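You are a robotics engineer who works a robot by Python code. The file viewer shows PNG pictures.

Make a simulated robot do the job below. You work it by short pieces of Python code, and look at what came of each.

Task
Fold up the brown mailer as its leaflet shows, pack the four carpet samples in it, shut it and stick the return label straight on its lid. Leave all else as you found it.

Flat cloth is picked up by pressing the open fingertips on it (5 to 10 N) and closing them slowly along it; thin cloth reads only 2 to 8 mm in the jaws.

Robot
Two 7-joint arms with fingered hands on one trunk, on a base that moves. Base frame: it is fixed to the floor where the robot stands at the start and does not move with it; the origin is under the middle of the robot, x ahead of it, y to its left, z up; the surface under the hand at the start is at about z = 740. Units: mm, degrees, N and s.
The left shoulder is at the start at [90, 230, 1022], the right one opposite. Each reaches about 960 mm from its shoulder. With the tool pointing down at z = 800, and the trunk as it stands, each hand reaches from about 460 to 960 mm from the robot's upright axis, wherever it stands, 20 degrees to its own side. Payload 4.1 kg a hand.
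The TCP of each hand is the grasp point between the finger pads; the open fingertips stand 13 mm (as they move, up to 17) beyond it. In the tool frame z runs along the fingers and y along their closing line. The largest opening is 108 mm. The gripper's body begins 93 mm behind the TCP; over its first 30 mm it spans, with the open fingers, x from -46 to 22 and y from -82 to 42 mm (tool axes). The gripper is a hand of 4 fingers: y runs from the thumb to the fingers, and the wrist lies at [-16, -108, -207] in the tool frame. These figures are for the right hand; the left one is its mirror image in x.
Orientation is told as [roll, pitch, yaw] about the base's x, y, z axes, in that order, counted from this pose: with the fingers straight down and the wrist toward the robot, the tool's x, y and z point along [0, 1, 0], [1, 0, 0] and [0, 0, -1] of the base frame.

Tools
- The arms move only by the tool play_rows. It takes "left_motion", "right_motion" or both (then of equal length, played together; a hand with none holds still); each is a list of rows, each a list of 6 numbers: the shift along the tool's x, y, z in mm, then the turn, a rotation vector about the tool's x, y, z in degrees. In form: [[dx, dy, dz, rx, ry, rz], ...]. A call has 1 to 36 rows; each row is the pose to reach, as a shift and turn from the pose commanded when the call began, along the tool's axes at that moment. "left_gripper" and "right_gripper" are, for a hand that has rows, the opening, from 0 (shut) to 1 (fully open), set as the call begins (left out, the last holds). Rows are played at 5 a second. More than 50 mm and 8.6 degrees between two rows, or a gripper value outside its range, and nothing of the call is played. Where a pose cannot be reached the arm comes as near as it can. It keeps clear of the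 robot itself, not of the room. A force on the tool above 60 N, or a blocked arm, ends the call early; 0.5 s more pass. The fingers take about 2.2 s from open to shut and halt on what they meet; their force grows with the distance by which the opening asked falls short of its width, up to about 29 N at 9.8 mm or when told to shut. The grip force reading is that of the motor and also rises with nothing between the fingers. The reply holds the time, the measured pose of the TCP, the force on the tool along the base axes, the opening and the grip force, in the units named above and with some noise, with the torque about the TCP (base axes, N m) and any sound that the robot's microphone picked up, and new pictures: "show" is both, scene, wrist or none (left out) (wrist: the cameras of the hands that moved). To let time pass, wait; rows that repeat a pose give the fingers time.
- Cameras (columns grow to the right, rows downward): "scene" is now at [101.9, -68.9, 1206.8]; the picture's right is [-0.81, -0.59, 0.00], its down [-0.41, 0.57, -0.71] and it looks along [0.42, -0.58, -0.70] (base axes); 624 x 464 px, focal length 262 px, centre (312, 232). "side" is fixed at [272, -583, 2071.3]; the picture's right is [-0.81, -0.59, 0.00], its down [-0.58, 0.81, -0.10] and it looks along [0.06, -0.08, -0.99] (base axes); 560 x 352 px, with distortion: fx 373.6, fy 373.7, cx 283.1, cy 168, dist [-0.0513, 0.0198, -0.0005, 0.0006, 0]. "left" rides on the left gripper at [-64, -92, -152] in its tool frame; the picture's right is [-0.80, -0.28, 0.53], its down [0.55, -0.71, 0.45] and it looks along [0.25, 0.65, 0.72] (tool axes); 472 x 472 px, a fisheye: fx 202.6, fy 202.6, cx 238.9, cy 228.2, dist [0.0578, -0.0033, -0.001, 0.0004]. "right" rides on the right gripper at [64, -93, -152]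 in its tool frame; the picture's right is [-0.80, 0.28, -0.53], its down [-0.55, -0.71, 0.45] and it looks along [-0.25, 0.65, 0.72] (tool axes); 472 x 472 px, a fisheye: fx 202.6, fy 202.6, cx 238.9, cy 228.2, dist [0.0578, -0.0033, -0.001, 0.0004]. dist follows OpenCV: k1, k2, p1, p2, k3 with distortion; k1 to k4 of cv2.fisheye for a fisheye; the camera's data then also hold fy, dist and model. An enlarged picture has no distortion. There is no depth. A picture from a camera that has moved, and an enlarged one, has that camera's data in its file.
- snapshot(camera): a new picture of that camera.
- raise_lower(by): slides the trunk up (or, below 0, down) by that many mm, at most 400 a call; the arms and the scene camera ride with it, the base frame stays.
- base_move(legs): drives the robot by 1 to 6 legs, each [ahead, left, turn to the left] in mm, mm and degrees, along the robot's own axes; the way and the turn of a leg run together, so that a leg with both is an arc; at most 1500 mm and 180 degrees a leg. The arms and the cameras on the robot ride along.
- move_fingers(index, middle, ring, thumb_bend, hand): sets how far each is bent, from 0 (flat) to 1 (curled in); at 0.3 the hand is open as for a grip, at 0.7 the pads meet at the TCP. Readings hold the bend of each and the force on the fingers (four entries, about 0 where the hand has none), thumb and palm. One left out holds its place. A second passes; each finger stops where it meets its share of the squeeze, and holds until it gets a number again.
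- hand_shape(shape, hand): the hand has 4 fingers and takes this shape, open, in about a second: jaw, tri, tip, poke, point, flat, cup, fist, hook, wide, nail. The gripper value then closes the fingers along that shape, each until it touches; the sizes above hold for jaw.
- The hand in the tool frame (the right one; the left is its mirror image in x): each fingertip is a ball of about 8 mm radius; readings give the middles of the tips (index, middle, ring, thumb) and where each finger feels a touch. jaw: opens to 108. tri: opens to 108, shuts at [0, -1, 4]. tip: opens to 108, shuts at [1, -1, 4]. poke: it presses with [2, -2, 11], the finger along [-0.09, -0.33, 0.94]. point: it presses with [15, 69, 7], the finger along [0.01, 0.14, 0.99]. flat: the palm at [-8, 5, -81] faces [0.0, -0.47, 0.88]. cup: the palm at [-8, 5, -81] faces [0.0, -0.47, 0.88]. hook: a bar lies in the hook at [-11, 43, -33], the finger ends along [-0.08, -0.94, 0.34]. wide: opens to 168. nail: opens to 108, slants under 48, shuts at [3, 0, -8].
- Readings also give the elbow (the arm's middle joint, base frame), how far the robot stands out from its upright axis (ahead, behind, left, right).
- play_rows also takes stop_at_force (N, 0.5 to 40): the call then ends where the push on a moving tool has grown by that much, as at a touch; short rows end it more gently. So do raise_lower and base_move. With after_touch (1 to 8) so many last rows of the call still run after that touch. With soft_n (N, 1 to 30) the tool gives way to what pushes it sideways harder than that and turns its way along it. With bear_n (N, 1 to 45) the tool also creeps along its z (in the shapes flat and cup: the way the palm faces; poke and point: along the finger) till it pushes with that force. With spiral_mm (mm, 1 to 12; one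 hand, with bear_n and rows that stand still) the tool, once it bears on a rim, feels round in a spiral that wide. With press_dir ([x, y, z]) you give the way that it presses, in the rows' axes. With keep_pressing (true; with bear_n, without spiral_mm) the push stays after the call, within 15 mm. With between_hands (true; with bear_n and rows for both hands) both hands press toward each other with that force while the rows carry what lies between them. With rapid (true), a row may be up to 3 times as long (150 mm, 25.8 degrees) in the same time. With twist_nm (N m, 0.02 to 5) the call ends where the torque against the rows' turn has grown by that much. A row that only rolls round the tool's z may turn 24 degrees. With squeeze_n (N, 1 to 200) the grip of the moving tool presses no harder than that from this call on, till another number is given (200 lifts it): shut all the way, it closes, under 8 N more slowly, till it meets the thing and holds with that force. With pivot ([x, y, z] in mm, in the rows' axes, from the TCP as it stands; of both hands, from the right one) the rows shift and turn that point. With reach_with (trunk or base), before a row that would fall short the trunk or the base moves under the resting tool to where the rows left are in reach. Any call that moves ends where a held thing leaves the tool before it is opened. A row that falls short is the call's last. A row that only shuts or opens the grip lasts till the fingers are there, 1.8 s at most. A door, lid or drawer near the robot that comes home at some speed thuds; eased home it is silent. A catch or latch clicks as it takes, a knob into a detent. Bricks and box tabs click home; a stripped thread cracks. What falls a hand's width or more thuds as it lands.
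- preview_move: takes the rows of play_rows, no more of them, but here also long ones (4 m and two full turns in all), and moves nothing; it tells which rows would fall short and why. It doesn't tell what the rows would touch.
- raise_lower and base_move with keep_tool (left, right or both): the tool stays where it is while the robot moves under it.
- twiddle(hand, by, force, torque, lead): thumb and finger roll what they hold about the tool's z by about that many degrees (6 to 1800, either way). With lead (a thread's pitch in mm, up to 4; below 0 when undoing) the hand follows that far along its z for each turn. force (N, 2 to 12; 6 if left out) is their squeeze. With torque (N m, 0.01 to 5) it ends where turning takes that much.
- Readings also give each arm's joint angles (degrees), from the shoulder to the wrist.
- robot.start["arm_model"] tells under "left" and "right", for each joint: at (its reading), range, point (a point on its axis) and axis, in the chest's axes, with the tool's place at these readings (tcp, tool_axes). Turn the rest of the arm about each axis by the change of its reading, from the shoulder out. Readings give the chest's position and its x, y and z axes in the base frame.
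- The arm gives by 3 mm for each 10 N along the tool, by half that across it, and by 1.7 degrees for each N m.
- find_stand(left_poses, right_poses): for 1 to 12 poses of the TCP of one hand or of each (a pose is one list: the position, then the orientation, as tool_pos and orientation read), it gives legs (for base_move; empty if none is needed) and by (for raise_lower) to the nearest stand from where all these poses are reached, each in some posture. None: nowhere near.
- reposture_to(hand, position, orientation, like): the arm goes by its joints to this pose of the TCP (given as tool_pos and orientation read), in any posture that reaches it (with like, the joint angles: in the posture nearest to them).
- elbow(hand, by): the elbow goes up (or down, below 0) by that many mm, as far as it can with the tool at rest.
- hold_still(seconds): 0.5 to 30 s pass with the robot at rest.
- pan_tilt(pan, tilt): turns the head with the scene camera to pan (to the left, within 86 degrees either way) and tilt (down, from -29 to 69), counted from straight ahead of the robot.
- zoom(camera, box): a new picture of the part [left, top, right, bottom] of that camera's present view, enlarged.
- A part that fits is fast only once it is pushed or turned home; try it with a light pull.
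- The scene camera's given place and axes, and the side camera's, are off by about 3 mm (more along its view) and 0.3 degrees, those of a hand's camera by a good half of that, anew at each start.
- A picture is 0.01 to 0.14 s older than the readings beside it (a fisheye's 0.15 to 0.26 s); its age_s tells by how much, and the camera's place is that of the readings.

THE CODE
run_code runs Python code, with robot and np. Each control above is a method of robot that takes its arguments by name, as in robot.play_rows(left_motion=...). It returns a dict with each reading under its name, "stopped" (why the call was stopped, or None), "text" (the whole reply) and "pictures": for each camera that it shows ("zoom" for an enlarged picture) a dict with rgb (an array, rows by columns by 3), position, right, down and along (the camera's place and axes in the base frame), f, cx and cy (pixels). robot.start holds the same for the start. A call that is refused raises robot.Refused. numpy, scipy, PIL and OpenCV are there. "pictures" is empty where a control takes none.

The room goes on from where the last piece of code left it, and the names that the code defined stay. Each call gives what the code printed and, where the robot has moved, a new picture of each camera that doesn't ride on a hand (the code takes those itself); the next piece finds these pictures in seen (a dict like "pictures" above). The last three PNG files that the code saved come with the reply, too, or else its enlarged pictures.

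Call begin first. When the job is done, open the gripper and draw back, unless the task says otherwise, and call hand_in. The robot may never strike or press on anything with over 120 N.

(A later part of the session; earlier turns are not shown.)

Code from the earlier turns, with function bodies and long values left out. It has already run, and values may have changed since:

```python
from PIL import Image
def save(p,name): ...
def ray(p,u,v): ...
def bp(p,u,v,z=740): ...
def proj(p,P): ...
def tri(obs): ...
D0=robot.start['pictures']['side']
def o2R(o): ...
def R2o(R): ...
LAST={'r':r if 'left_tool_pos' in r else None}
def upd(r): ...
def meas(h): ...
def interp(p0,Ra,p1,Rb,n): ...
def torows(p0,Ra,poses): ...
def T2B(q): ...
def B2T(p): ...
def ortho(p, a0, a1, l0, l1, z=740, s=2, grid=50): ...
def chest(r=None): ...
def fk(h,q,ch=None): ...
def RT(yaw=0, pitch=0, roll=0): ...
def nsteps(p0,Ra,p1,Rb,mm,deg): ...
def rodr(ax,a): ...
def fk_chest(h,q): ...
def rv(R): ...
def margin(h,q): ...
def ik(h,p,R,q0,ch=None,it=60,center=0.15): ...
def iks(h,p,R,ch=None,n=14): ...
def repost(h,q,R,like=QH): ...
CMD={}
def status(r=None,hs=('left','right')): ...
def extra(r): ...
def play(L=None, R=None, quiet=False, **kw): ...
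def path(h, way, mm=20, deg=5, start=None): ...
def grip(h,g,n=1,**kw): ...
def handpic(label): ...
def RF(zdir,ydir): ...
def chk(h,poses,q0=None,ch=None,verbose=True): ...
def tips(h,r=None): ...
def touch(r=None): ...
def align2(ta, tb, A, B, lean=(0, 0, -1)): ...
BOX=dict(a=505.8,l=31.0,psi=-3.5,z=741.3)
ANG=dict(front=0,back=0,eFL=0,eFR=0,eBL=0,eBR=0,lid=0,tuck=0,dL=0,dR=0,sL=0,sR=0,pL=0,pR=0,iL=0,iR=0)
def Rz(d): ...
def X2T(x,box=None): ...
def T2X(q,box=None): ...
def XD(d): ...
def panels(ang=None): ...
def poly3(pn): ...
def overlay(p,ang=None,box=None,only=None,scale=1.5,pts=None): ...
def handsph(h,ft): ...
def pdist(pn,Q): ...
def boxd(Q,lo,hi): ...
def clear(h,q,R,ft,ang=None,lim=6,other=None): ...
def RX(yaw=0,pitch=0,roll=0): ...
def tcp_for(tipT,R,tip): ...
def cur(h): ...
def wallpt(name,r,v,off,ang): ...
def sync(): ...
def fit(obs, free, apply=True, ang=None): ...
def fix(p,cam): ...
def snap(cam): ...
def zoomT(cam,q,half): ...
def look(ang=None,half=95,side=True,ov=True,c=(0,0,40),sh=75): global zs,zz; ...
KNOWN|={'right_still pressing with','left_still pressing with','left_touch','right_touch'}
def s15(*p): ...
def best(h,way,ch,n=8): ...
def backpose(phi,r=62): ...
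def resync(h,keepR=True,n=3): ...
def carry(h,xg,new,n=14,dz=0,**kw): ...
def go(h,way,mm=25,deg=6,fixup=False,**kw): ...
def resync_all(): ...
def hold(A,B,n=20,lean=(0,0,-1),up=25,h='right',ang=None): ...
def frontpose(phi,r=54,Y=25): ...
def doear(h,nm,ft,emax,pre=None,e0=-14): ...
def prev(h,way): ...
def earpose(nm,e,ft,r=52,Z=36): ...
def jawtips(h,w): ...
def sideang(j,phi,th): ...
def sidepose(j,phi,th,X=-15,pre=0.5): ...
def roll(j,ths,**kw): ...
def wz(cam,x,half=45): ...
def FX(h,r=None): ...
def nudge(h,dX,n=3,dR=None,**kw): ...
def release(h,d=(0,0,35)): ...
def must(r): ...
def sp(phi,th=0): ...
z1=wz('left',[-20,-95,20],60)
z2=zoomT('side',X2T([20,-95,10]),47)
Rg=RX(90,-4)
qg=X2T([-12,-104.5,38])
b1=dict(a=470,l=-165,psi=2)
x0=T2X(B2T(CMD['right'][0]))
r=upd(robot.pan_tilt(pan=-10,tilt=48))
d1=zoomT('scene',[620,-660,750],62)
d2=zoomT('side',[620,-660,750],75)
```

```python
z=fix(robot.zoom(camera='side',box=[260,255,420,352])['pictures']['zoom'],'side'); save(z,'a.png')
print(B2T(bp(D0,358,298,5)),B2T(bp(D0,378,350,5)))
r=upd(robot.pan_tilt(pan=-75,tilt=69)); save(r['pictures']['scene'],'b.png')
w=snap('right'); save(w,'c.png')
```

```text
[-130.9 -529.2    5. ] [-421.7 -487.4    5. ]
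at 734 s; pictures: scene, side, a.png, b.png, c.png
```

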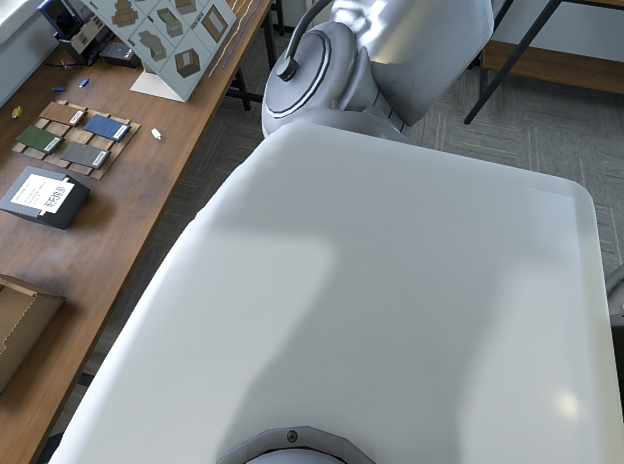

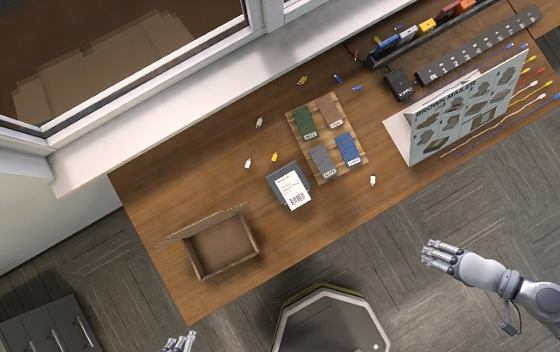

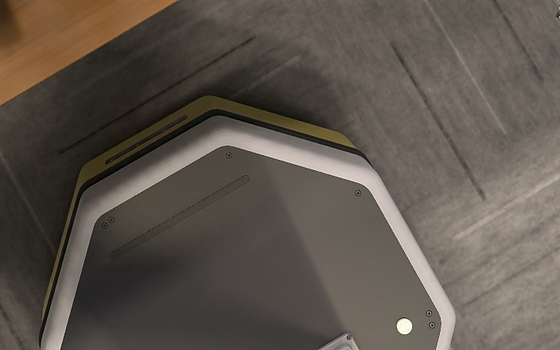

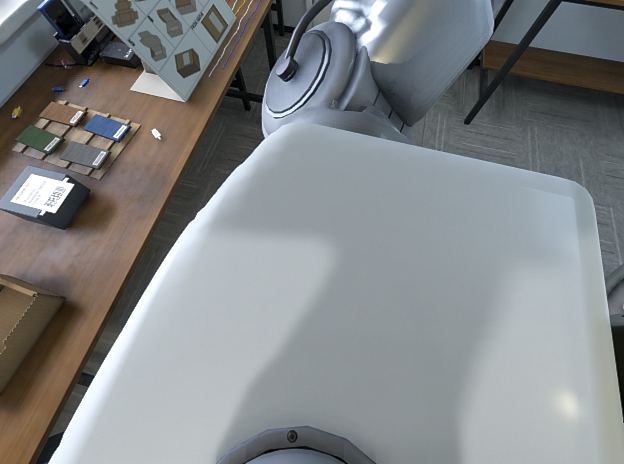

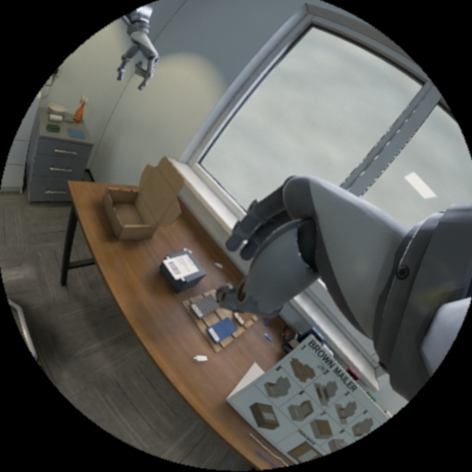

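```python
for zz_ in(50,150,250,350): print(zz_,[B2T(bp(z,u,v,zz_))[:2].round() for u,v in[(83,167),(211,96),(343,138),(45,330),(378,172),(456,325)]])
r=upd(robot.base_move(legs=[[-20,170,0]])); print(r['stopped'],B2T([*r['robot x, y, heading'][:2],0])); resync_all()
z=fix(robot.zoom(camera='side',box=[300,255,440,352])['pictures']['zoom'],'side'); save(z,'a.png')
```

```text
50 [array([  51., -174.]), array([  48., -396.]), array([-103., -542.]), array([-129.,   -9.]), array([-172., -563.]), array([-421., -554.])]
150 [array([  73., -186.]), array([  70., -397.]), array([ -74., -535.]), array([-99., -29.]), array([-139., -556.]), array([-376., -547.])]
250 [array([  94., -197.]), array([  92., -398.]), array([ -44., -529.]), array([-68., -49.]), array([-107., -548.]), array([-331., -540.])]
350 [array([ 116., -209.]), array([ 114., -398.]), array([ -15., -522.]), array([-37., -69.]), array([ -74., -541.]), array([-286., -533.])]
None [-236.3 -113.2    0. ]
at 738 s; pictures: scene, side, a.png
```

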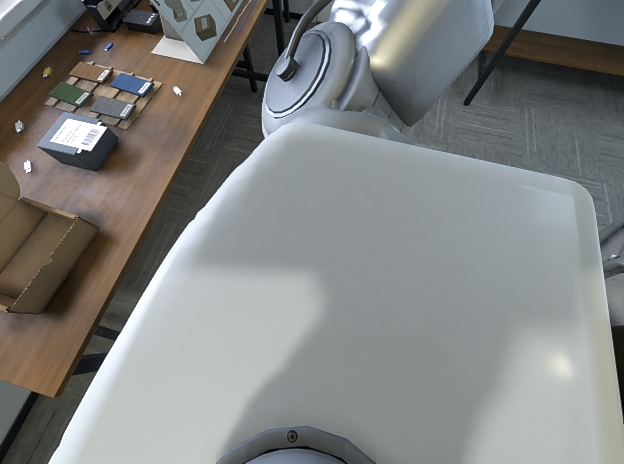

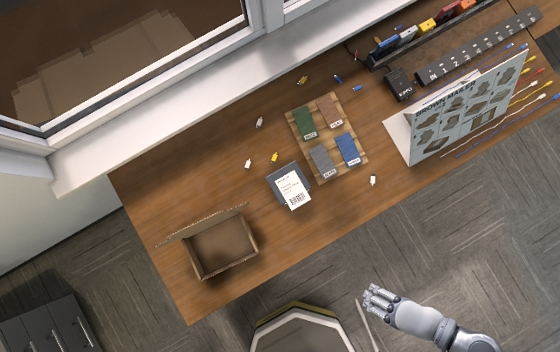

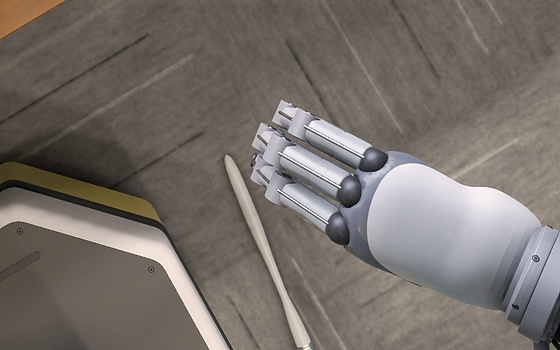

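```python
print('brush',B2T(bp(z,227,155,5)),B2T(bp(z,308,345,5)))
C1={'moss':[(189,111),(261,110),(289,203),(208,207)],'peat':[(303,107),(373,102),(423,193),(345,199)],'slate':[(218,232),(298,228),(351,342),(262,351)],'harb':[(358,224),(437,221),(489,332),(401,337)]}
C2={'moss':[(153,63),(209,44),(254,156),(197,177)],'peat':[(239,26),(291,2),(350,110),(295,135)],'slate':[(213,211),(265,184),(325,290),(272,320)],'harb':[(309,163),(364,139),(416,250),(359,274)]}
for k in C1:
    P=[tri([(d1,*a),(d2,*b)]) for a,b in zip(C1[k],C2[k])]; print(k,[B2T(x).round(1).tolist() for x,e in P],[e[0] for x,e in P])
for a,b in [((154,124),(125,74)),((231,377),(254,340)),((519,357),(438,253)),((222,327),(234,303)),((502,310),(421,215))]:
    x,e=tri([(d1,*a),(d2,*b)]); print(B2T(x),e)
```

```text
brush [-131.6 -517.1    5. ] [-432.4 -484.8    5. ]
moss [[777.4, -607.3, 754.5], [767.3, -664.0, 755.6], [649.7, -648.3, 755.7], [659.0, -589.8, 752.6]] [0.3, 0.3, 0.6, 0.1]
peat [[769.2, -699.6, 753.1], [765.1, -756.5, 754.0], [644.3, -751.7, 755.4], [649.0, -692.8, 754.0]] [1.0, 1.7, 0.3, 0.1]
slate [[622.0, -586.1, 759.4], [620.5, -644.7, 756.1], [503.9, -644.3, 752.7], [503.9, -583.7, 754.3]] [0.3, 1.3, 0.5, 1.2]
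harb [[618.3, -691.1, 755.1], [613.1, -749.9, 754.0], [495.4, -739.0, 754.5], [501.8, -679.5, 753.5]] [0.2, 0.5, 0.0, 0.3]
[ 783.8 -580.5  740.8] [0.9, 0.9]
[ 495.5 -561.1  742. ] [0.8, 0.8]
[ 482.7 -759.6  739.6] [0.3, 0.3]
[ 534.9 -562.9  750.6] [1.4, 1.4]
[ 522.5 -762.7  746.1] [0.3, 0.3]
at 738 s; pictures: none, as the robot has not moved
```

```python
a_=np.asarray(D0['rgb'])[290:352,345:395]; b_=np.asarray(snap('side')['rgb'])[290:352,345:395]
Image.fromarray(np.hstack([a_,b_])).resize((800,496),Image.BICUBIC).save('c.png')
SM={'slate':(562.6,-614.7,-0.7),'harb':(557.2,-714.9,-5.5),'moss':(713.4,-627.4,-8),'peat':(707,-725.2,-2.7)}
BOX.update(a=479,l=-163,psi=-3.5); ANG.update(back=87,front=88,dL=1,dR=0)
c,C=chest(); print(B2T(c))
for cz in(1080,1166):
  ch=(np.r_[T2B([-70,-200,0])[:2],cz],C)
  for k in('slate','peat'):
    a,l,y=SM[k]; way=[([a,l,756],RT(y-90)),([a,l,880],RT(y-90)),([430,-400,900],RT(-45)),(X2T([-15,0,130]),RX(0)),(X2T([0,0,15]),RX(0))]
    print(cz,k,best('right',way,ch,n=12)[:2])
look(half=100,sh=70)
```

```text
[-234.8 -115.  1165.5]
1080 slate [(20, [84, 61, -104, 79, -106, 85, -50], [99, 26, -103, 102, -124, 69, -66], 1151)]
1080 peat [(7, [76, 38, -92, 9, -106, 75, -94], [99, 26, -103, 102, -124, 69, -66], 1065)]
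1166 slate [(21, [76, 55, -102, 73, -110, 80, -48], [91, 20, -107, 96, -132, 67, -63], 1181), (1, [47, 53, -64, 92, 43, -104, 139], [61, 26, -90, 110, 23, -89, 108], 1006)]
1166 peat []
at 738 s; pictures: c.png, a.png, b.png
```

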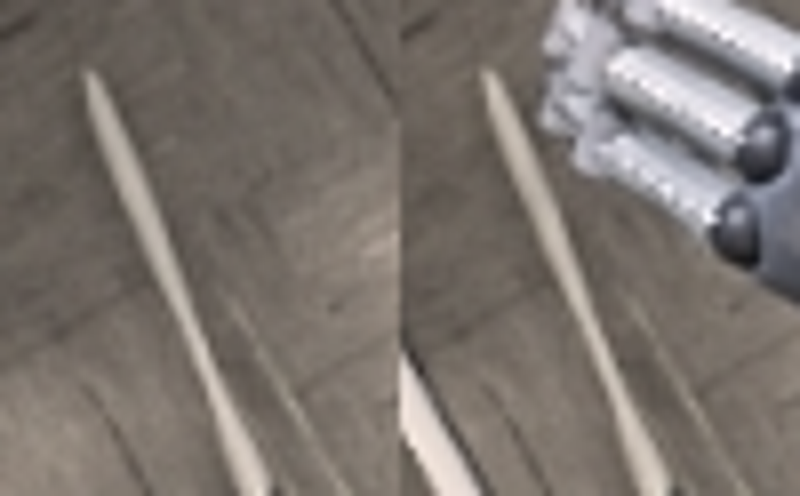

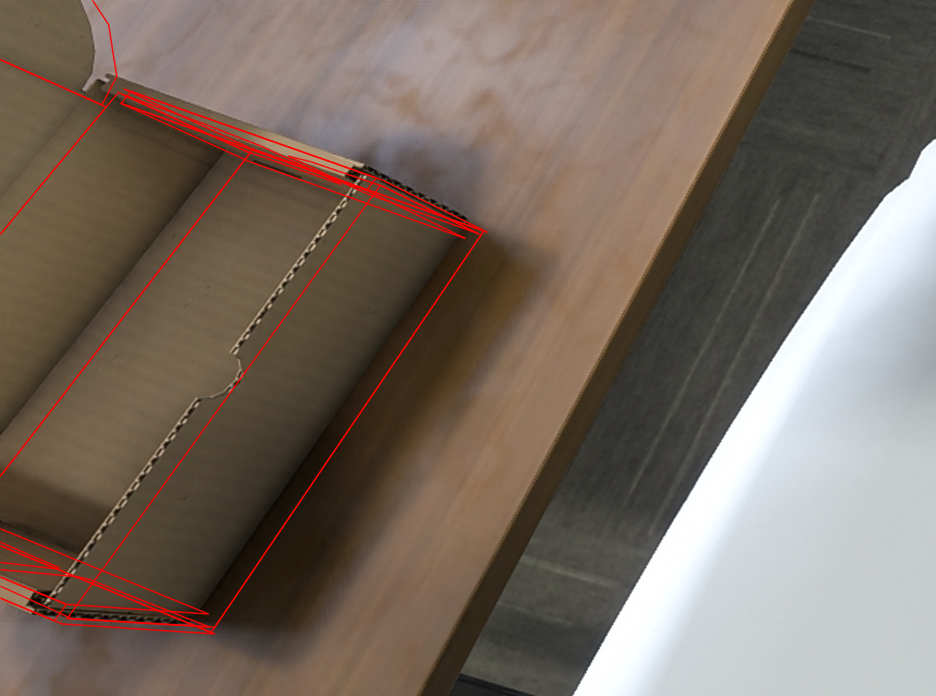

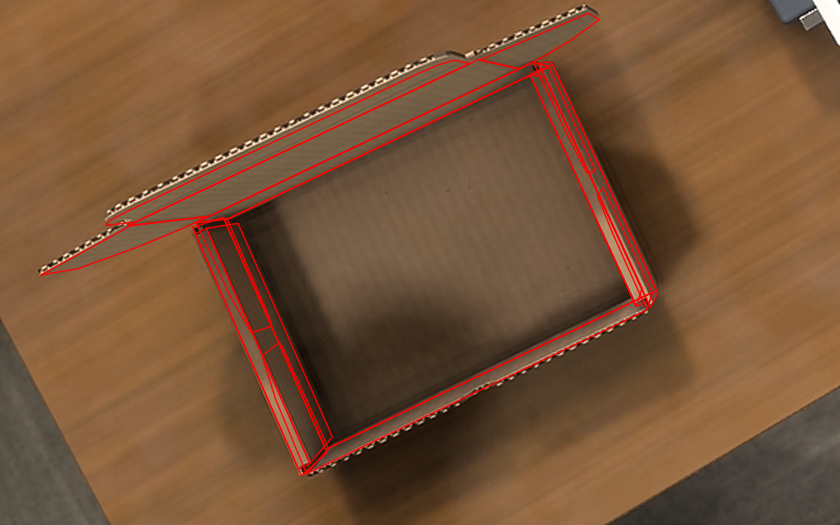

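```python
upd(robot.pan_tilt(pan=0,tilt=45))
for a0,cz in((-30,1060),):
  ch=(np.r_[T2B([a0,-215,0])[:2],cz],C)
  for k in('slate','peat'):
    a,l,y=SM[k]; way=[([a,l,756],RT(y-90)),([a,l,880],RT(y-90)),([430,-400,900],RT(-45)),(X2T([-15,0,130]),RX(0)),(X2T([0,0,15]),RX(0))]
    print(cz,k,best('right',way,ch,n=12)[:2])
must(go('left',([200,330,1200],RT(-20,-20)),quiet=True))
r=upd(robot.base_move(legs=[[205,0,0],[0,-95,0]])); print(r['stopped'],B2T([*r['robot x, y, heading'][:2],0])); resync_all(); status()
```

```text
1060 slate [(14, [86, 65, -103, 90, -106, 89, -44], [104, 23, -104, 107, -121, 72, -60], 1148)]
1060 peat [(14, [81, 52, -100, 41, -103, 79, -77], [104, 23, -104, 107, -121, 72, -60], 1097)]
  >> stops so far: 1
None [ -35.1 -209.1    0. ]
L [ 402.4  235.6 1202.4] F [-0.2  0.6  0.1] w 61.1 ff [0.0, 0.0, 0.0, 0.0, 0.0, 0.0] q [102, 132, -80, 138, 109, -44, 11]
R [ 393.4 -589.6 1170.2] F [ 0.5 -0.6 -0.1] w 35.8 ff [0.0, 0.0, 0.0, 0.0, 0.0, 0.0] q [52, 140, -71, 135, 14, 25, 87]
at 749 s; pictures: scene, side
```

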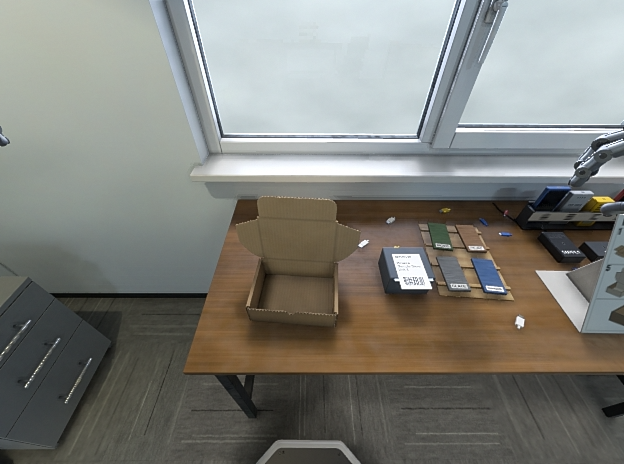

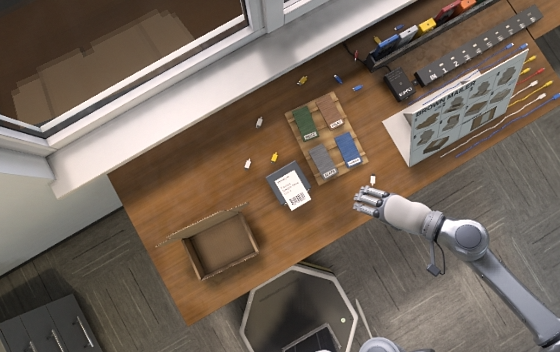

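```python
KNOWN|={'stops so far'}
upd(robot.hand_shape(shape='tri',hand='right')); grip('right',73/108,2,quiet=True); print(LAST['r']['right_fingertips'])
r=repost('right',[540,-560,1160],RT(-50),like=[110,75,-100,105,-100,85,-45])
r=upd(robot.raise_lower(by=-100)); resync_all(); status(); print(B2T(r['right_elbow']))
a,l,y=SM['slate']
way=[([a,l,900],RT(y-90)),([a,l,800],RT(y-90))]
if prev('right',way+[([a,l,756],RT(y-90))]): must(go('right',way,fixup=True))
w=snap('right'); Image.fromarray(ortho(w,460,800,-800,-520,754,s=2.5)).save('a.png'); print(B2T(LAST['r']['right_elbow']))
```

```text
[[9.1, 44.1, 3.3], [-10.1, 44.9, 4.5], [-26.6, -8.0, -60.5], [-5.1, -43.8, 3.8]]
ik [ 110.   83.  -88.  103. -101.   97.  -91.] 0.0
right None [ 539.8 -559.4 1159.9] [108.4, 82.6, -84.8, 104.2, -101.0, 99.1, -90.4] chest 1164.9
L [ 401.6  236.3 1100.7] F [0.6 0.3 0. ] w 61.1 ff [0.1, 0.0, 0.0, 0.0, 0.1, 0.1] q [102, 133, -80, 138, 109, -44, 10]
R [ 538.9 -559.8 1059.7] F [-0.6 -0.4  0.1] w 73.9 ff [0.1, 0.0, 0.1, 0.0, 0.0, 0.0] q [109, 83, -86, 104, -101, 98, -90]
[ 234.2 -735.  1257.4]
every row is in reach
R [ 563.5 -613.4  799.8] F [-0.3 -0.   1.4] w 73.9 ff [0.0, 0.0, 0.0, 0.0, 0.0, 0.1] q [86, 69, -96, 92, -107, 94, -47]
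[ 324.9 -712.3 1145.8]
at 765 s; pictures: scene, side, a.png
```

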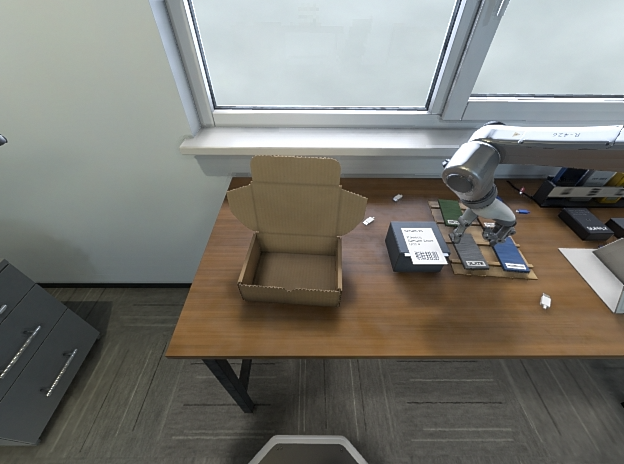

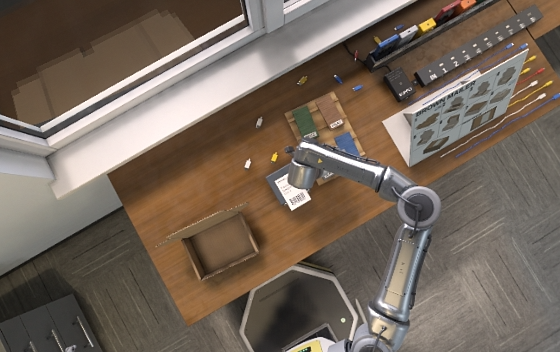

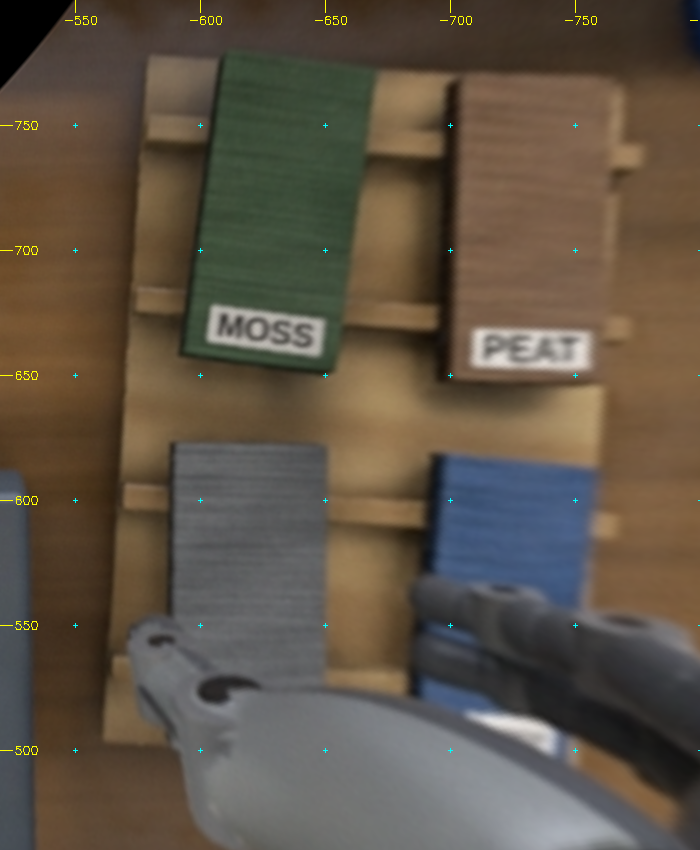

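```python
def opix(p,x,y,a1,l1,z,s): return proj(p,T2B([a1-y/s,l1-x/s,z]))[0]
W={'moss':[(226,52),(377,70),(336,371),(184,353)],'peat':[(460,74),(612,78),(600,382),(450,380)],'slate':[(175,444),(327,446)],'harb':[(444,455),(597,467)]}
for k in W:
    P=[tri([(w,*opix(w,*a,800,-520,754,2.5)),(d2,*b)]) for a,b in zip(W[k],C2[k])]; print(k,[B2T(x).round(1).tolist() for x,e in P],[e[0] for x,e in P])
for a,b in [((148,56),(125,74)),((104,741),(254,340))]:
    x,e=tri([(w,*opix(w,*a,800,-520,754,2.5)),(d2,*b)]); print(B2T(x),e)
save(robot.zoom(camera='right',box=[180,130,330,280])['pictures']['zoom'],'a.png') if False else None
u,v=proj(w,T2B([620,-670,755]))[0]; save(robot.zoom(camera='right',box=[int(u-70),int(v-70),int(u+70),int(v+70)])['pictures']['zoom'],'a.png')
```

```text
moss [[776.0, -607.3, 758.8], [765.0, -662.6, 764.4], [649.3, -645.7, 767.0], [656.4, -587.4, 771.2]] [1.1, 0.7, 0.8, 0.2]
peat [[767.1, -697.9, 760.0], [762.9, -752.7, 763.6], [645.0, -749.7, 762.4], [647.3, -690.6, 764.5]] [1.2, 0.9, 1.4, 0.3]
slate [[622.1, -586.1, 764.1], [621.0, -641.8, 767.2]] [0.8, 1.2]
harb [[618.1, -689.3, 763.2], [613.2, -747.1, 763.5]] [0.5, 0.8]
[ 782.1 -579.7  748.4] [1.1, 1.1]
[ 495.4 -563.   741.1] [1.1, 1.1]
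at 765 s; pictures: a.png
```

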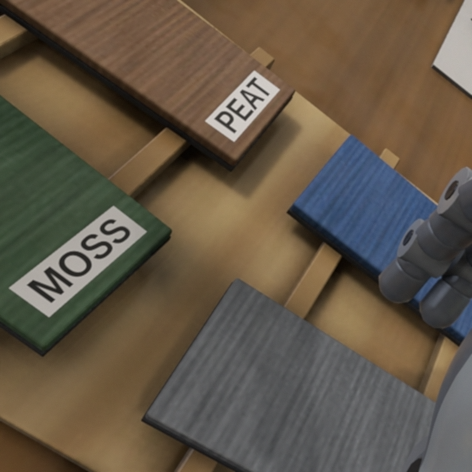

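```python
SM={'slate':(563,-616,-0.7),'harb':(557.5,-715.5,-5.5),'moss':(713.4,-628,-8),'peat':(707,-725.5,-2.5)}
a,l,y=SM['slate']; Rg=RT(y-90)
must(go('right',([a,l,772],Rg),mm=8))
r=go('right',([a,l,750],Rg),mm=1.5,stop_at_force=2.5); print(touch(),tips('right'))
resync('right'); zt=B2T(CMD['right'][0])[2]; print('touch tcp z',zt)
must(go('right',([a,l,zt+3],Rg),mm=2))
r=grip('right',0.0,5,squeeze_n=10); print(touch(),tips('right'))
r=go('right',([a,l,zt+40],Rg),mm=6)
w=snap('right'); u,v=proj(w,CMD['right'][0])[0]; save(robot.zoom(camera='right',box=[int(u-80),int(v-80),int(u+80),int(v+80)])['pictures']['zoom'],'a.png')
save(zoomT('scene',[563,-616,790],55),'b.png')
```

```text
R [ 561.5 -615.8  770.8] F [ 0.8  0.3 -0.2] w 73.9 ff [0.0, 0.0, 0.0, 0.0, 0.0, 0.0] q [84, 67, -97, 91, -109, 92, -46]
  >> stopped in row 11 (right hand): the force on the tool changed by as much as was asked; the commanded pose now lies on the row's line, as far along as the tool got
STOPPED: stopped in row 11 (right hand): the force on the tool changed by as much as was asked; the commanded pose now lies on the row's line, as far along as the tool got
R [ 561.1 -613.8  758.7] F [-0.6 -0.7  0.2] w 73.9 ff [0.0, 0.2, 0.0, 0.0, 0.0, 0.0] q [82, 66, -97, 91, -109, 91, -45]
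STOPPED stopped in row 11 (right hand): the force on the tool changed by as much as was asked; the commanded pose now lies on the row's line, as far along as the tool got
{} [[ 569.8 -658.   755.4]
 [ 550.8 -658.4  754.7]
 [ 534.  -605.4  817.4]
 [ 556.2 -568.2  755.6]]
touch tcp z 759.1666666666666
R [ 564.2 -615.   760.6] F [ 0.1 -0.2  0.8] w 73.9 ff [0.1, 0.1, 0.0, 0.1, 0.0, 0.0] q [83, 67, -97, 90, -109, 91, -46]
R [ 564.2 -615.   760.5] F [0.2 0.1 0.4] w 54.4 ff [4.7, 4.9, 0.1, 0.1, 9.5, 0.0] q [83, 67, -97, 90, -109, 91, -46]
{'right': [[9.7, 29.0, 3.8], [-9.6, 28.8, 4.4], None, [-4.2, -31.5, 3.5]]} [[ 573.4 -650.8  756.1]
 [ 555.2 -649.1  756.4]
 [ 537.5 -608.6  828.9]
 [ 560.7 -577.9  757.1]]
R [ 563.5 -616.5  797.3] F [-0.1 -0.2 -0.3] w 54.4 ff [4.6, 4.9, 0.0, 0.0, 9.5, 0.1] q [86, 69, -96, 92, -108, 94, -47]
at 775 s; pictures: scene, side, a.png, b.png
```

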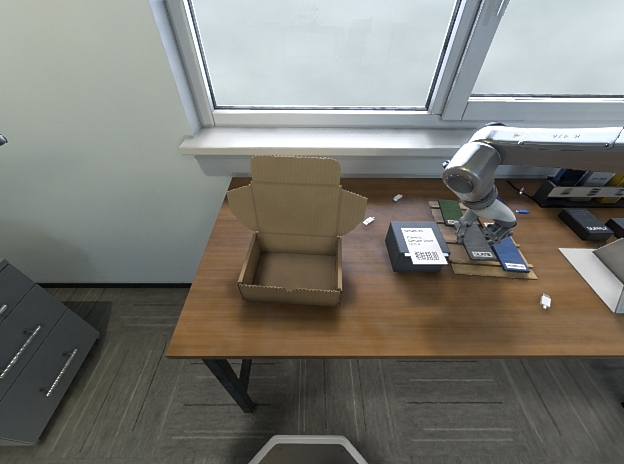

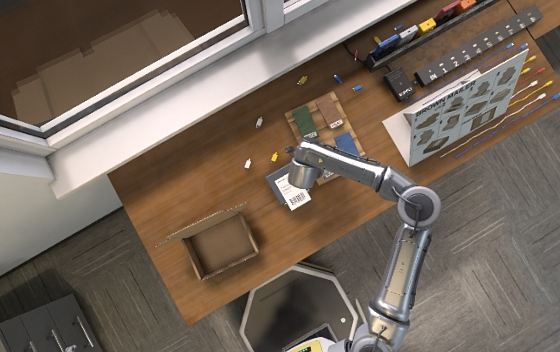

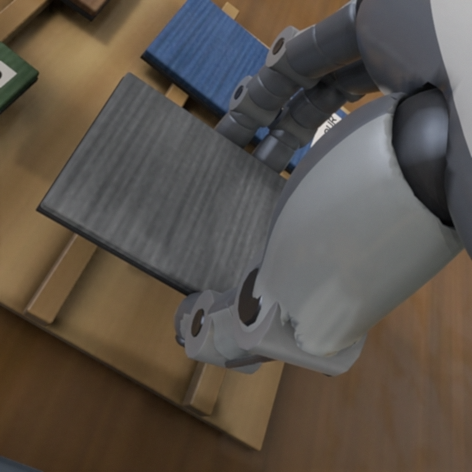

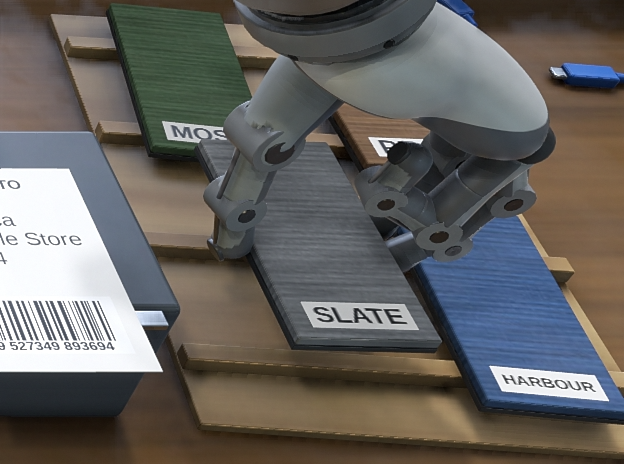

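```python
ftT=np.array([[9.1,41,3.3],[-10.1,42,4.5],[-26.6,-8.0,-60.5],[-5.1,-41,3.8]])
print(clear('right',X2T([0,0,15]),RX(0),ftT,lim=12)); print(clear('right',X2T([-5,0,120]),RX(0),ftT,lim=30))
def place(n):
    q=B2T(CMD['right'][0]); Rg=CMD['right'][1]
    way=[([q[0],q[1],890],Rg),([450,-420,900],RT(-45)),(X2T([-40,-60,150]),RX(-5)),(X2T([-4,0,125]),RX(0))]
    assert prev('right',way+[(X2T([0,0,15]),RX(0))])
    must(go('right',way,mm=20,deg=5,fixup=True,quiet=True))
    zt=max(756.5,757.5+7*(n-1))
    must(go('right',(X2T([0,0,zt+8-741.3]),RX(0)),mm=10,quiet=True))
    r=go('right',(X2T([0,0,zt-6-741.3]),RX(0)),mm=1.5,stop_at_force=2.5)
    resync('right'); 
    must(grip('right',68/108,4))
    release('right',(0,0,30)); must(go('right',(X2T([-8,0,130]),RX(0)),mm=15,quiet=True))
place(0)
must(go('right',[(X2T([-50,-80,160]),RX(-10)),([450,-420,900],RT(-45))],quiet=True))
look(half=100,sh=70,ov=False)
```

```text
base/middle2:2 base/thumb2:2 base/index2:3 back/index1:11 back/index2:12 table/middle2:4 table/thumb2:5 table/index2:6
lid/index1:22 lid/index2:22 lid/middle1:23 lid/middle2:23
every row is in reach
  >> stopped in row 8 (right hand): the force on the tool changed by as much as was asked; the commanded pose now lies on the row's line, as far along as the tool got
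STOPPED: stopped in row 8 (right hand): the force on the tool changed by as much as was asked; the commanded pose now lies on the row's line, as far along as the tool got
R [ 478.  -163.4  755.7] F [ 0.3 -0.9  0.4] w 54.7 ff [4.9, 5.6, 0.1, 0.0, 10.1, 0.1] q [93, 27, -93, 109, -127, 82, -67]
STOPPED stopped in row 8 (right hand): the force on the tool changed by as much as was asked; the commanded pose now lies on the row's line, as far along as the tool got
R [ 478.1 -163.4  755.8] F [-0.5 -0.5  0.5] w 68.6 ff [0.1, 0.2, 0.0, 0.1, 0.0, 0.0] q [93, 27, -93, 109, -127, 82, -67]
at 800 s; pictures: scene, side, a.png, b.png
```

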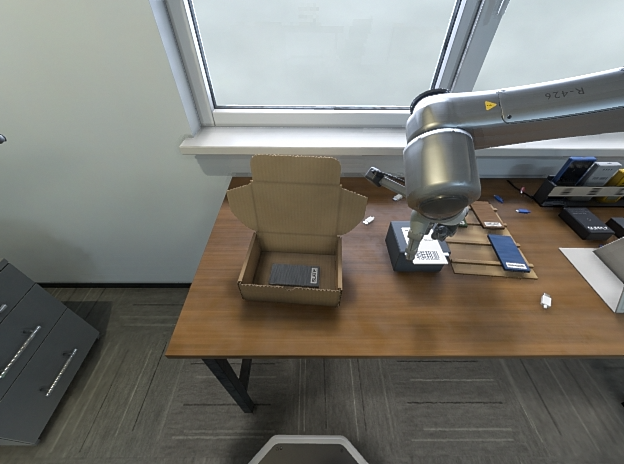

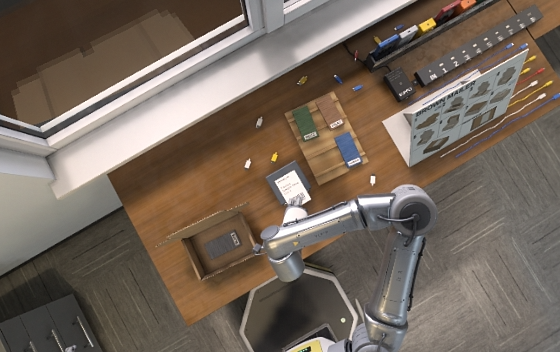

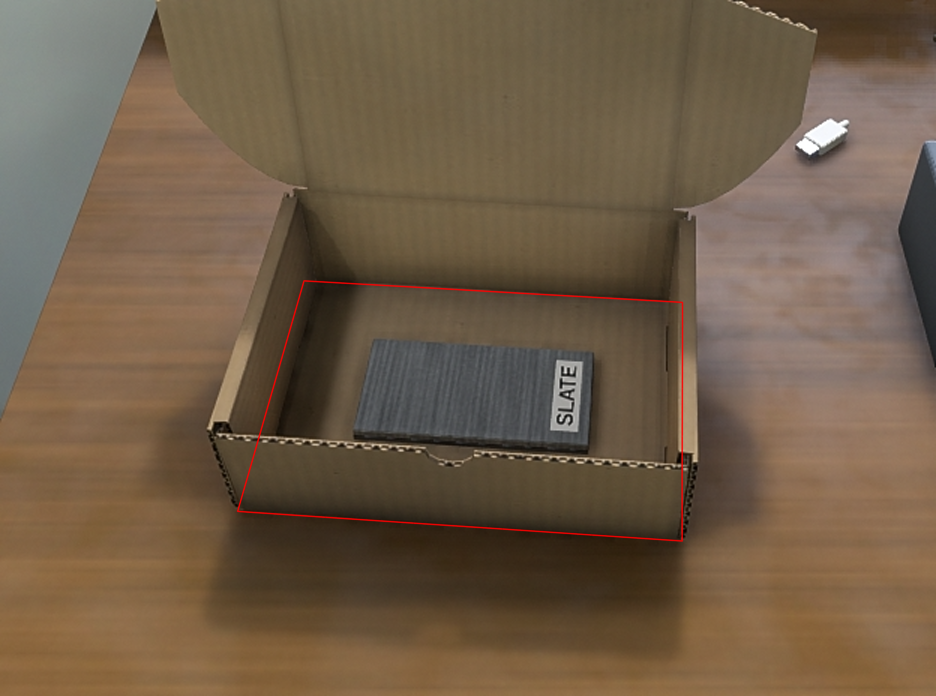

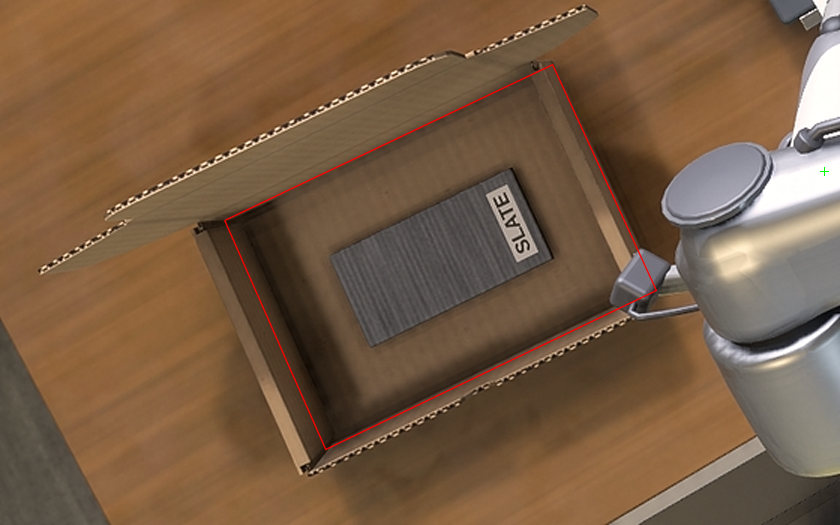

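```python
def pick(k):
    a,l,y=SM[k]; Rg=RT(y-90)
    grip('right',73/108,2,quiet=True)
    way=[([a,l,880],Rg),([a,l,785],Rg)]
    assert prev('right',way+[([a,l,760],Rg)])
    must(go('right',way,mm=20,deg=5,fixup=True,quiet=True)); print('elbow',B2T(LAST['r']['right_elbow']))
    must(go('right',([a,l,761],Rg),mm=2.5,stop_at_force=3))
    r=grip('right',0.0,5,squeeze_n=10); print(touch())
    assert 50<r['right_width']<62
    r=must(go('right',([a,l,800],Rg),mm=6))
    assert 50<r['right_width']<62
pick('harb'); save(zoomT('scene',[557,-715,790],55),'c.png'); place(1)
must(go('right',[(X2T([-50,-80,160]),RX(-10)),([450,-420,900],RT(-45))],quiet=True))
look(half=100,side=False,ov=False)
```

```text
every row is in reach
elbow [ 284.1 -747.9 1138.8]
R [ 558.1 -715.6  761.9] F [-0.1  0.4  0.1] w 72.6 ff [0.1, 0.0, 0.0, 0.0, 0.0, 0.0] q [80, 74, -97, 84, -110, 87, -54]
R [ 557.9 -715.7  762.1] F [-0.7  0.  -0.1] w 54.7 ff [5.5, 4.4, 0.0, 0.0, 9.5, 0.0] q [80, 74, -97, 84, -110, 87, -54]
{'right': [[9.4, 29.6, 5.3], [-9.7, 29.4, 4.0], None, [-4.4, -31.5, 3.7]]}
R [ 559.3 -715.7  800.5] F [ 0.3 -0.7 -0.4] w 54.7 ff [4.7, 4.6, 0.0, 0.0, 9.4, 0.1] q [83, 77, -96, 86, -109, 90, -56]
every row is in reach
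  >> stopped in row 7 (right hand): the force on the tool changed by as much as was asked; the commanded pose now lies on the row's line, as far along as the tool got
STOPPED: stopped in row 7 (right hand): the force on the tool changed by as much as was asked; the commanded pose now lies on the row's line, as far along as the tool got
R [ 481.6 -161.1  759.5] F [ 0.3 -0.1 -0.4] w 54.7 ff [4.6, 5.4, 0.0, 0.0, 10.2, 0.0] q [93, 27, -92, 109, -127, 82, -68]
STOPPED stopped in row 7 (right hand): the force on the tool changed by as much as was asked; the commanded pose now lies on the row's line, as far along as the tool got
R [ 481.6 -161.1  759.3] F [0.8 1.1 0.4] w 68.3 ff [0.1, 0.0, 0.1, 0.0, 0.0, 0.1] q [93, 27, -92, 109, -127, 82, -68]
at 839 s; pictures: scene, side, c.png, a.png
```

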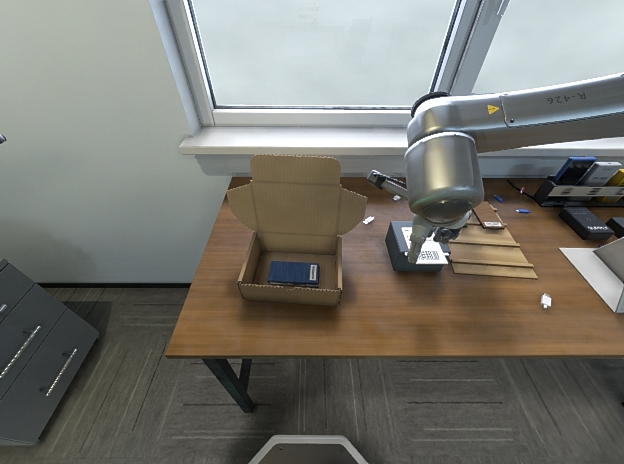

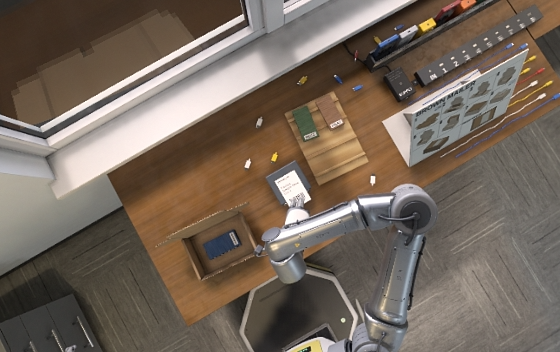

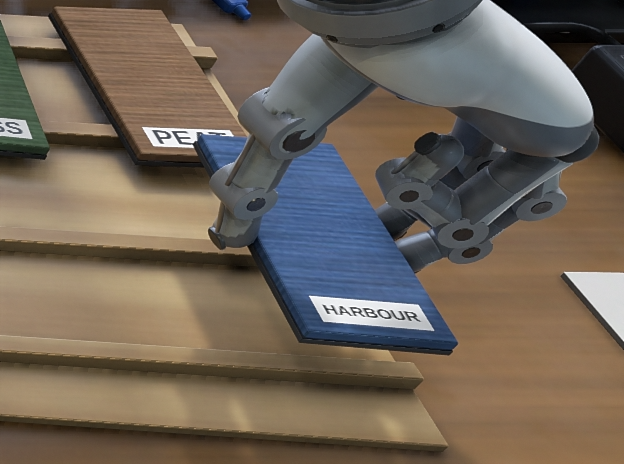

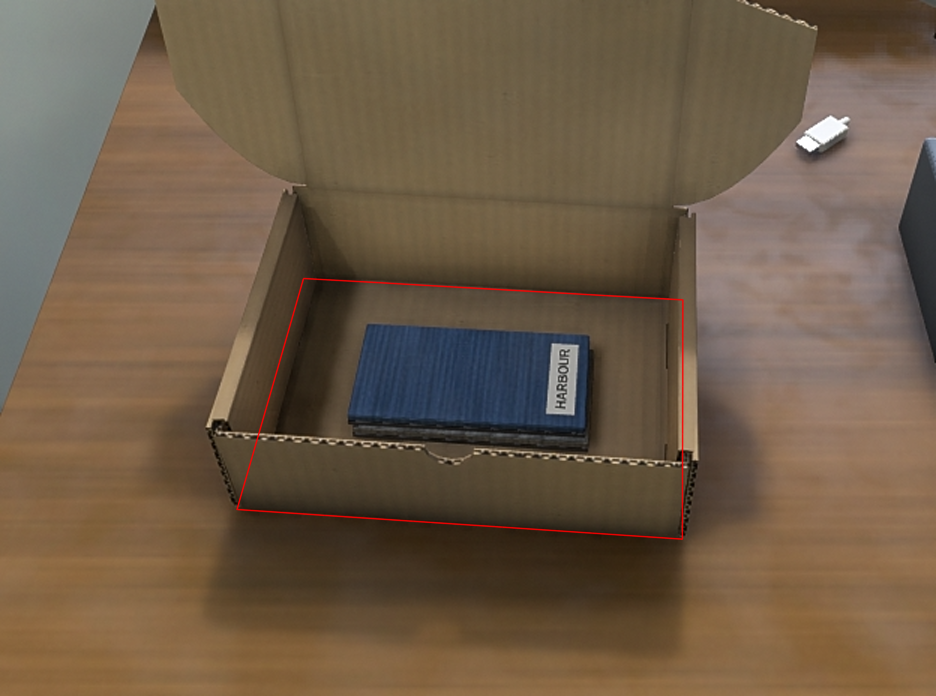

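```python
def place(n):
    q=B2T(CMD['right'][0]); Rg=CMD['right'][1]
    way=[([q[0],q[1],890],Rg),([450,-420,900],RT(-45)),(X2T([-40,-60,150]),RX(-5)),(X2T([-4,0,125]),RX(0))]
    assert prev('right',way+[(X2T([0,0,15]),RX(0))])
    must(go('right',way,mm=20,deg=5,fixup=True,quiet=True))
    zt=759+8*(n-1)
    must(go('right',(X2T([1,0,zt+9-741.3]),RX(0)),mm=10,quiet=True))
    r=go('right',(X2T([1,0,zt-6-741.3]),RX(0)),mm=1.5,stop_at_force=2.5,quiet=True); status(hs=('right',))
    resync('right'); 
    must(grip('right',68/108,4,quiet=True))
    release('right',(0,0,30)); must(go('right',(X2T([-8,0,130]),RX(0)),mm=15,quiet=True))
    must(go('right',[(X2T([-50,-80,160]),RX(-10)),([450,-420,900],RT(-45))],quiet=True))
pick('moss'); place(2); save(zoomT('scene',X2T([0,0,30]),90),'c.png')
pick('peat'); place(3)
look(half=100,ov=False,sh=70)
```

```text
!! off target right [-4.8 -1.1 -1. ]
every row is in reach
elbow [ 406.9 -610.2 1088.7]
R [ 713.9 -626.5  762.8] F [0.  0.7 0.6] w 72.6 ff [0.0, 0.0, 0.0, 0.0, 0.0, 0.1] q [81, 46, -92, 44, -109, 91, -66]
R [ 713.8 -626.5  762.9] F [-0.5 -0.7  0.8] w 55.2 ff [4.7, 5.0, 0.1, 0.1, 9.7, 0.0] q [81, 46, -92, 44, -109, 91, -66]
{'right': [[9.1, 30.1, 4.4], [-8.7, 30.1, 4.2], None, [-3.1, -30.4, 3.0]]}
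R [ 714.7 -628.1  803.3] F [0.5 0.1 0. ] w 54.6 ff [4.8, 4.6, 0.0, 0.1, 9.3, 0.0] q [84, 49, -91, 46, -108, 94, -67]
every row is in reach
  >> stopped in row 5 (right hand): the force on the tool changed by as much as was asked; the commanded pose now lies on the row's line, as far along as the tool got
STOPPED: stopped in row 5 (right hand): the force on the tool changed by as much as was asked; the commanded pose now lies on the row's line, as far along as the tool got
R [ 480.6 -161.4  768.7] F [-0.5 -0.1  0.5] w 54.4 ff [4.9, 4.5, 0.0, 0.1, 9.2, 0.0] q [94, 28, -91, 110, -126, 83, -68]
STOPPED stopped in row 5 (right hand): the force on the tool changed by as much as was asked; the commanded pose now lies on the row's line, as far along as the tool got
every row is in reach
elbow [ 374.7 -656.9 1092.8]
R [ 705.7 -726.3  764. ] F [ 0.6 -0.4 -0.1] w 74.0 ff [0.0, 0.0, 0.1, 0.1, 0.0, 0.1] q [78, 54, -90, 43, -110, 82, -78]
R [ 705.7 -726.1  764. ] F [-1.4 -0.5  0.6] w 54.1 ff [4.5, 5.0, 0.1, 0.0, 9.8, 0.0] q [78, 54, -90, 43, -110, 82, -78]
{'right': [[9.4, 29.2, 5.4], [-9.1, 29.5, 4.2], None, [-4.5, -31.3, 3.3]]}
R [ 705.9 -725.9  801. ] F [-0.1 -0.4  0.7] w 54.1 ff [4.7, 5.1, 0.1, 0.1, 9.7, 0.0] q [81, 56, -90, 45, -110, 85, -79]
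every row is in reach
  >> stopped in row 8 (right hand): the force on the tool changed by as much as was asked; the commanded pose now lies on the row's line, as far along as the tool got
STOPPED: stopped in row 8 (right hand): the force on the tool changed by as much as was asked; the commanded pose now lies on the row's line, as far along as the tool got
R [ 477.9 -163.8  777.5] F [0.8 0.6 1.2] w 54.0 ff [4.9, 5.2, 0.1, 0.0, 9.5, 0.0] q [94, 28, -90, 110, -125, 84, -68]
STOPPED stopped in row 8 (right hand): the force on the tool changed by as much as was asked; the commanded pose now lies on the row's line, as far along as the tool got
at 919 s; pictures: scene, side, c.png, a.png, b.png
```

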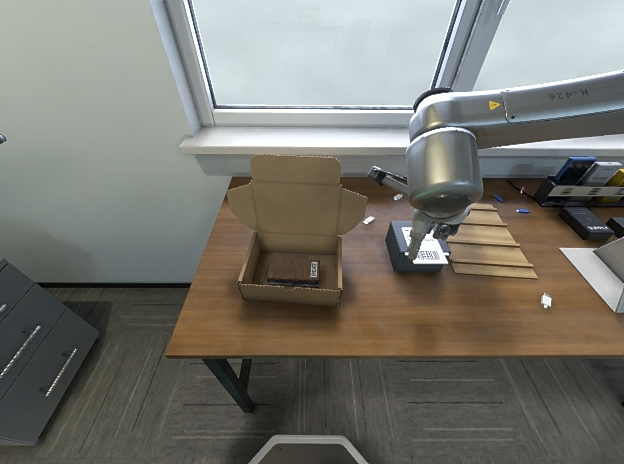

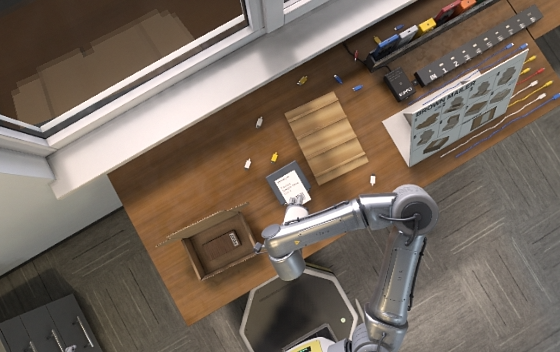

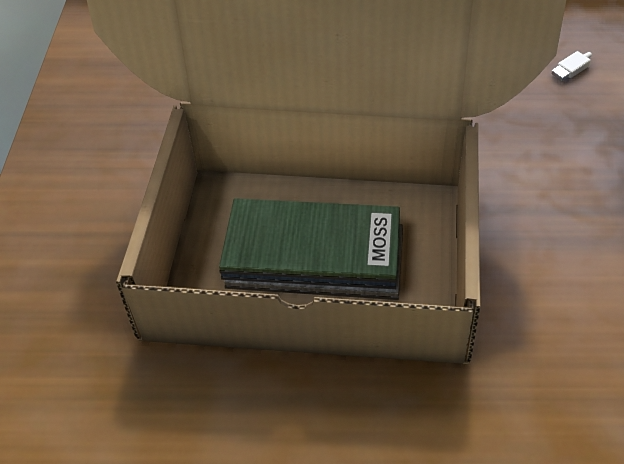

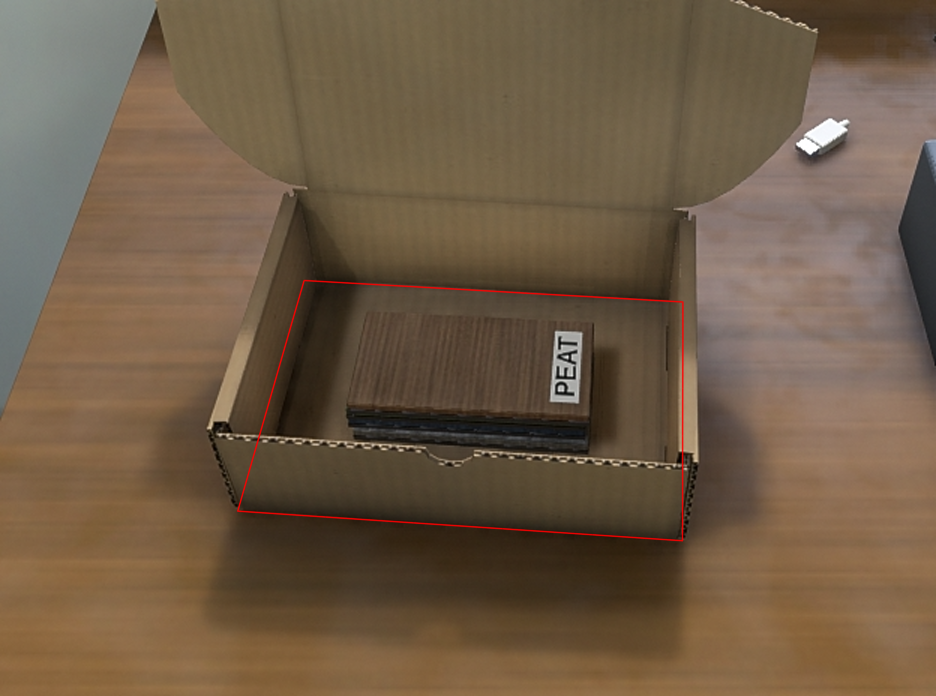

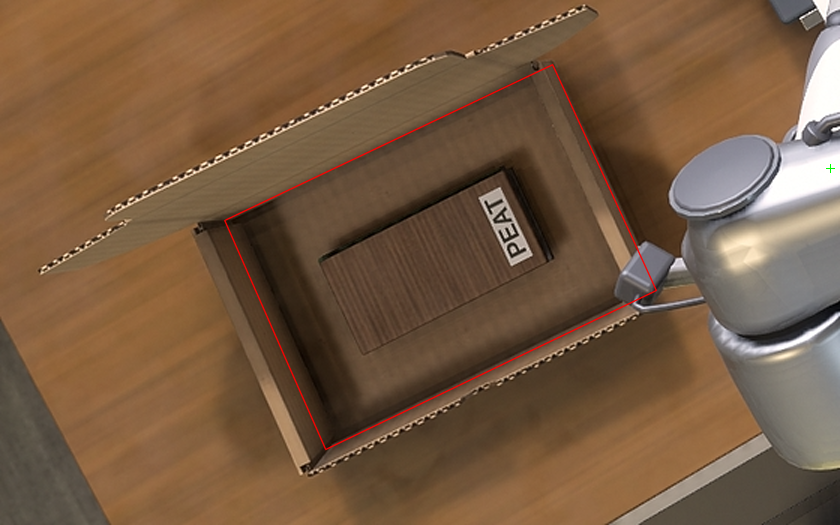

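```python
must(go('right',([430,-450,1120],RT(-30)),quiet=True))
r=upd(robot.base_move(legs=[[0,60,0],[-150,0,0]])); print(r['stopped'],B2T([*r['robot x, y, heading'][:2],0])); resync_all()
r=upd(robot.pan_tilt(pan=-52,tilt=22))
b=snap('scene'); cs=proj(b,np.array([[124.8,-1029.4,999.2],[-56.5,-1414.4,994.6],[-193.1,-1350.3,735],[-13.3,-968.3,735]])); print(cs)
lo=cs.min(0)-6; hi=cs.max(0)+6
z1=robot.zoom(camera='scene',box=[int(lo[0]),int(lo[1]),int(hi[0]),int(hi[1])])['pictures']['zoom']; save(z1,'a.png')
```

```text
None [-184.7 -153.8    0. ]
[[292.1 219.2]
 [352.7 197.5]
 [376.6 255. ]
 [324.8 295.6]]
at 929 s; pictures: scene, side, a.png
```

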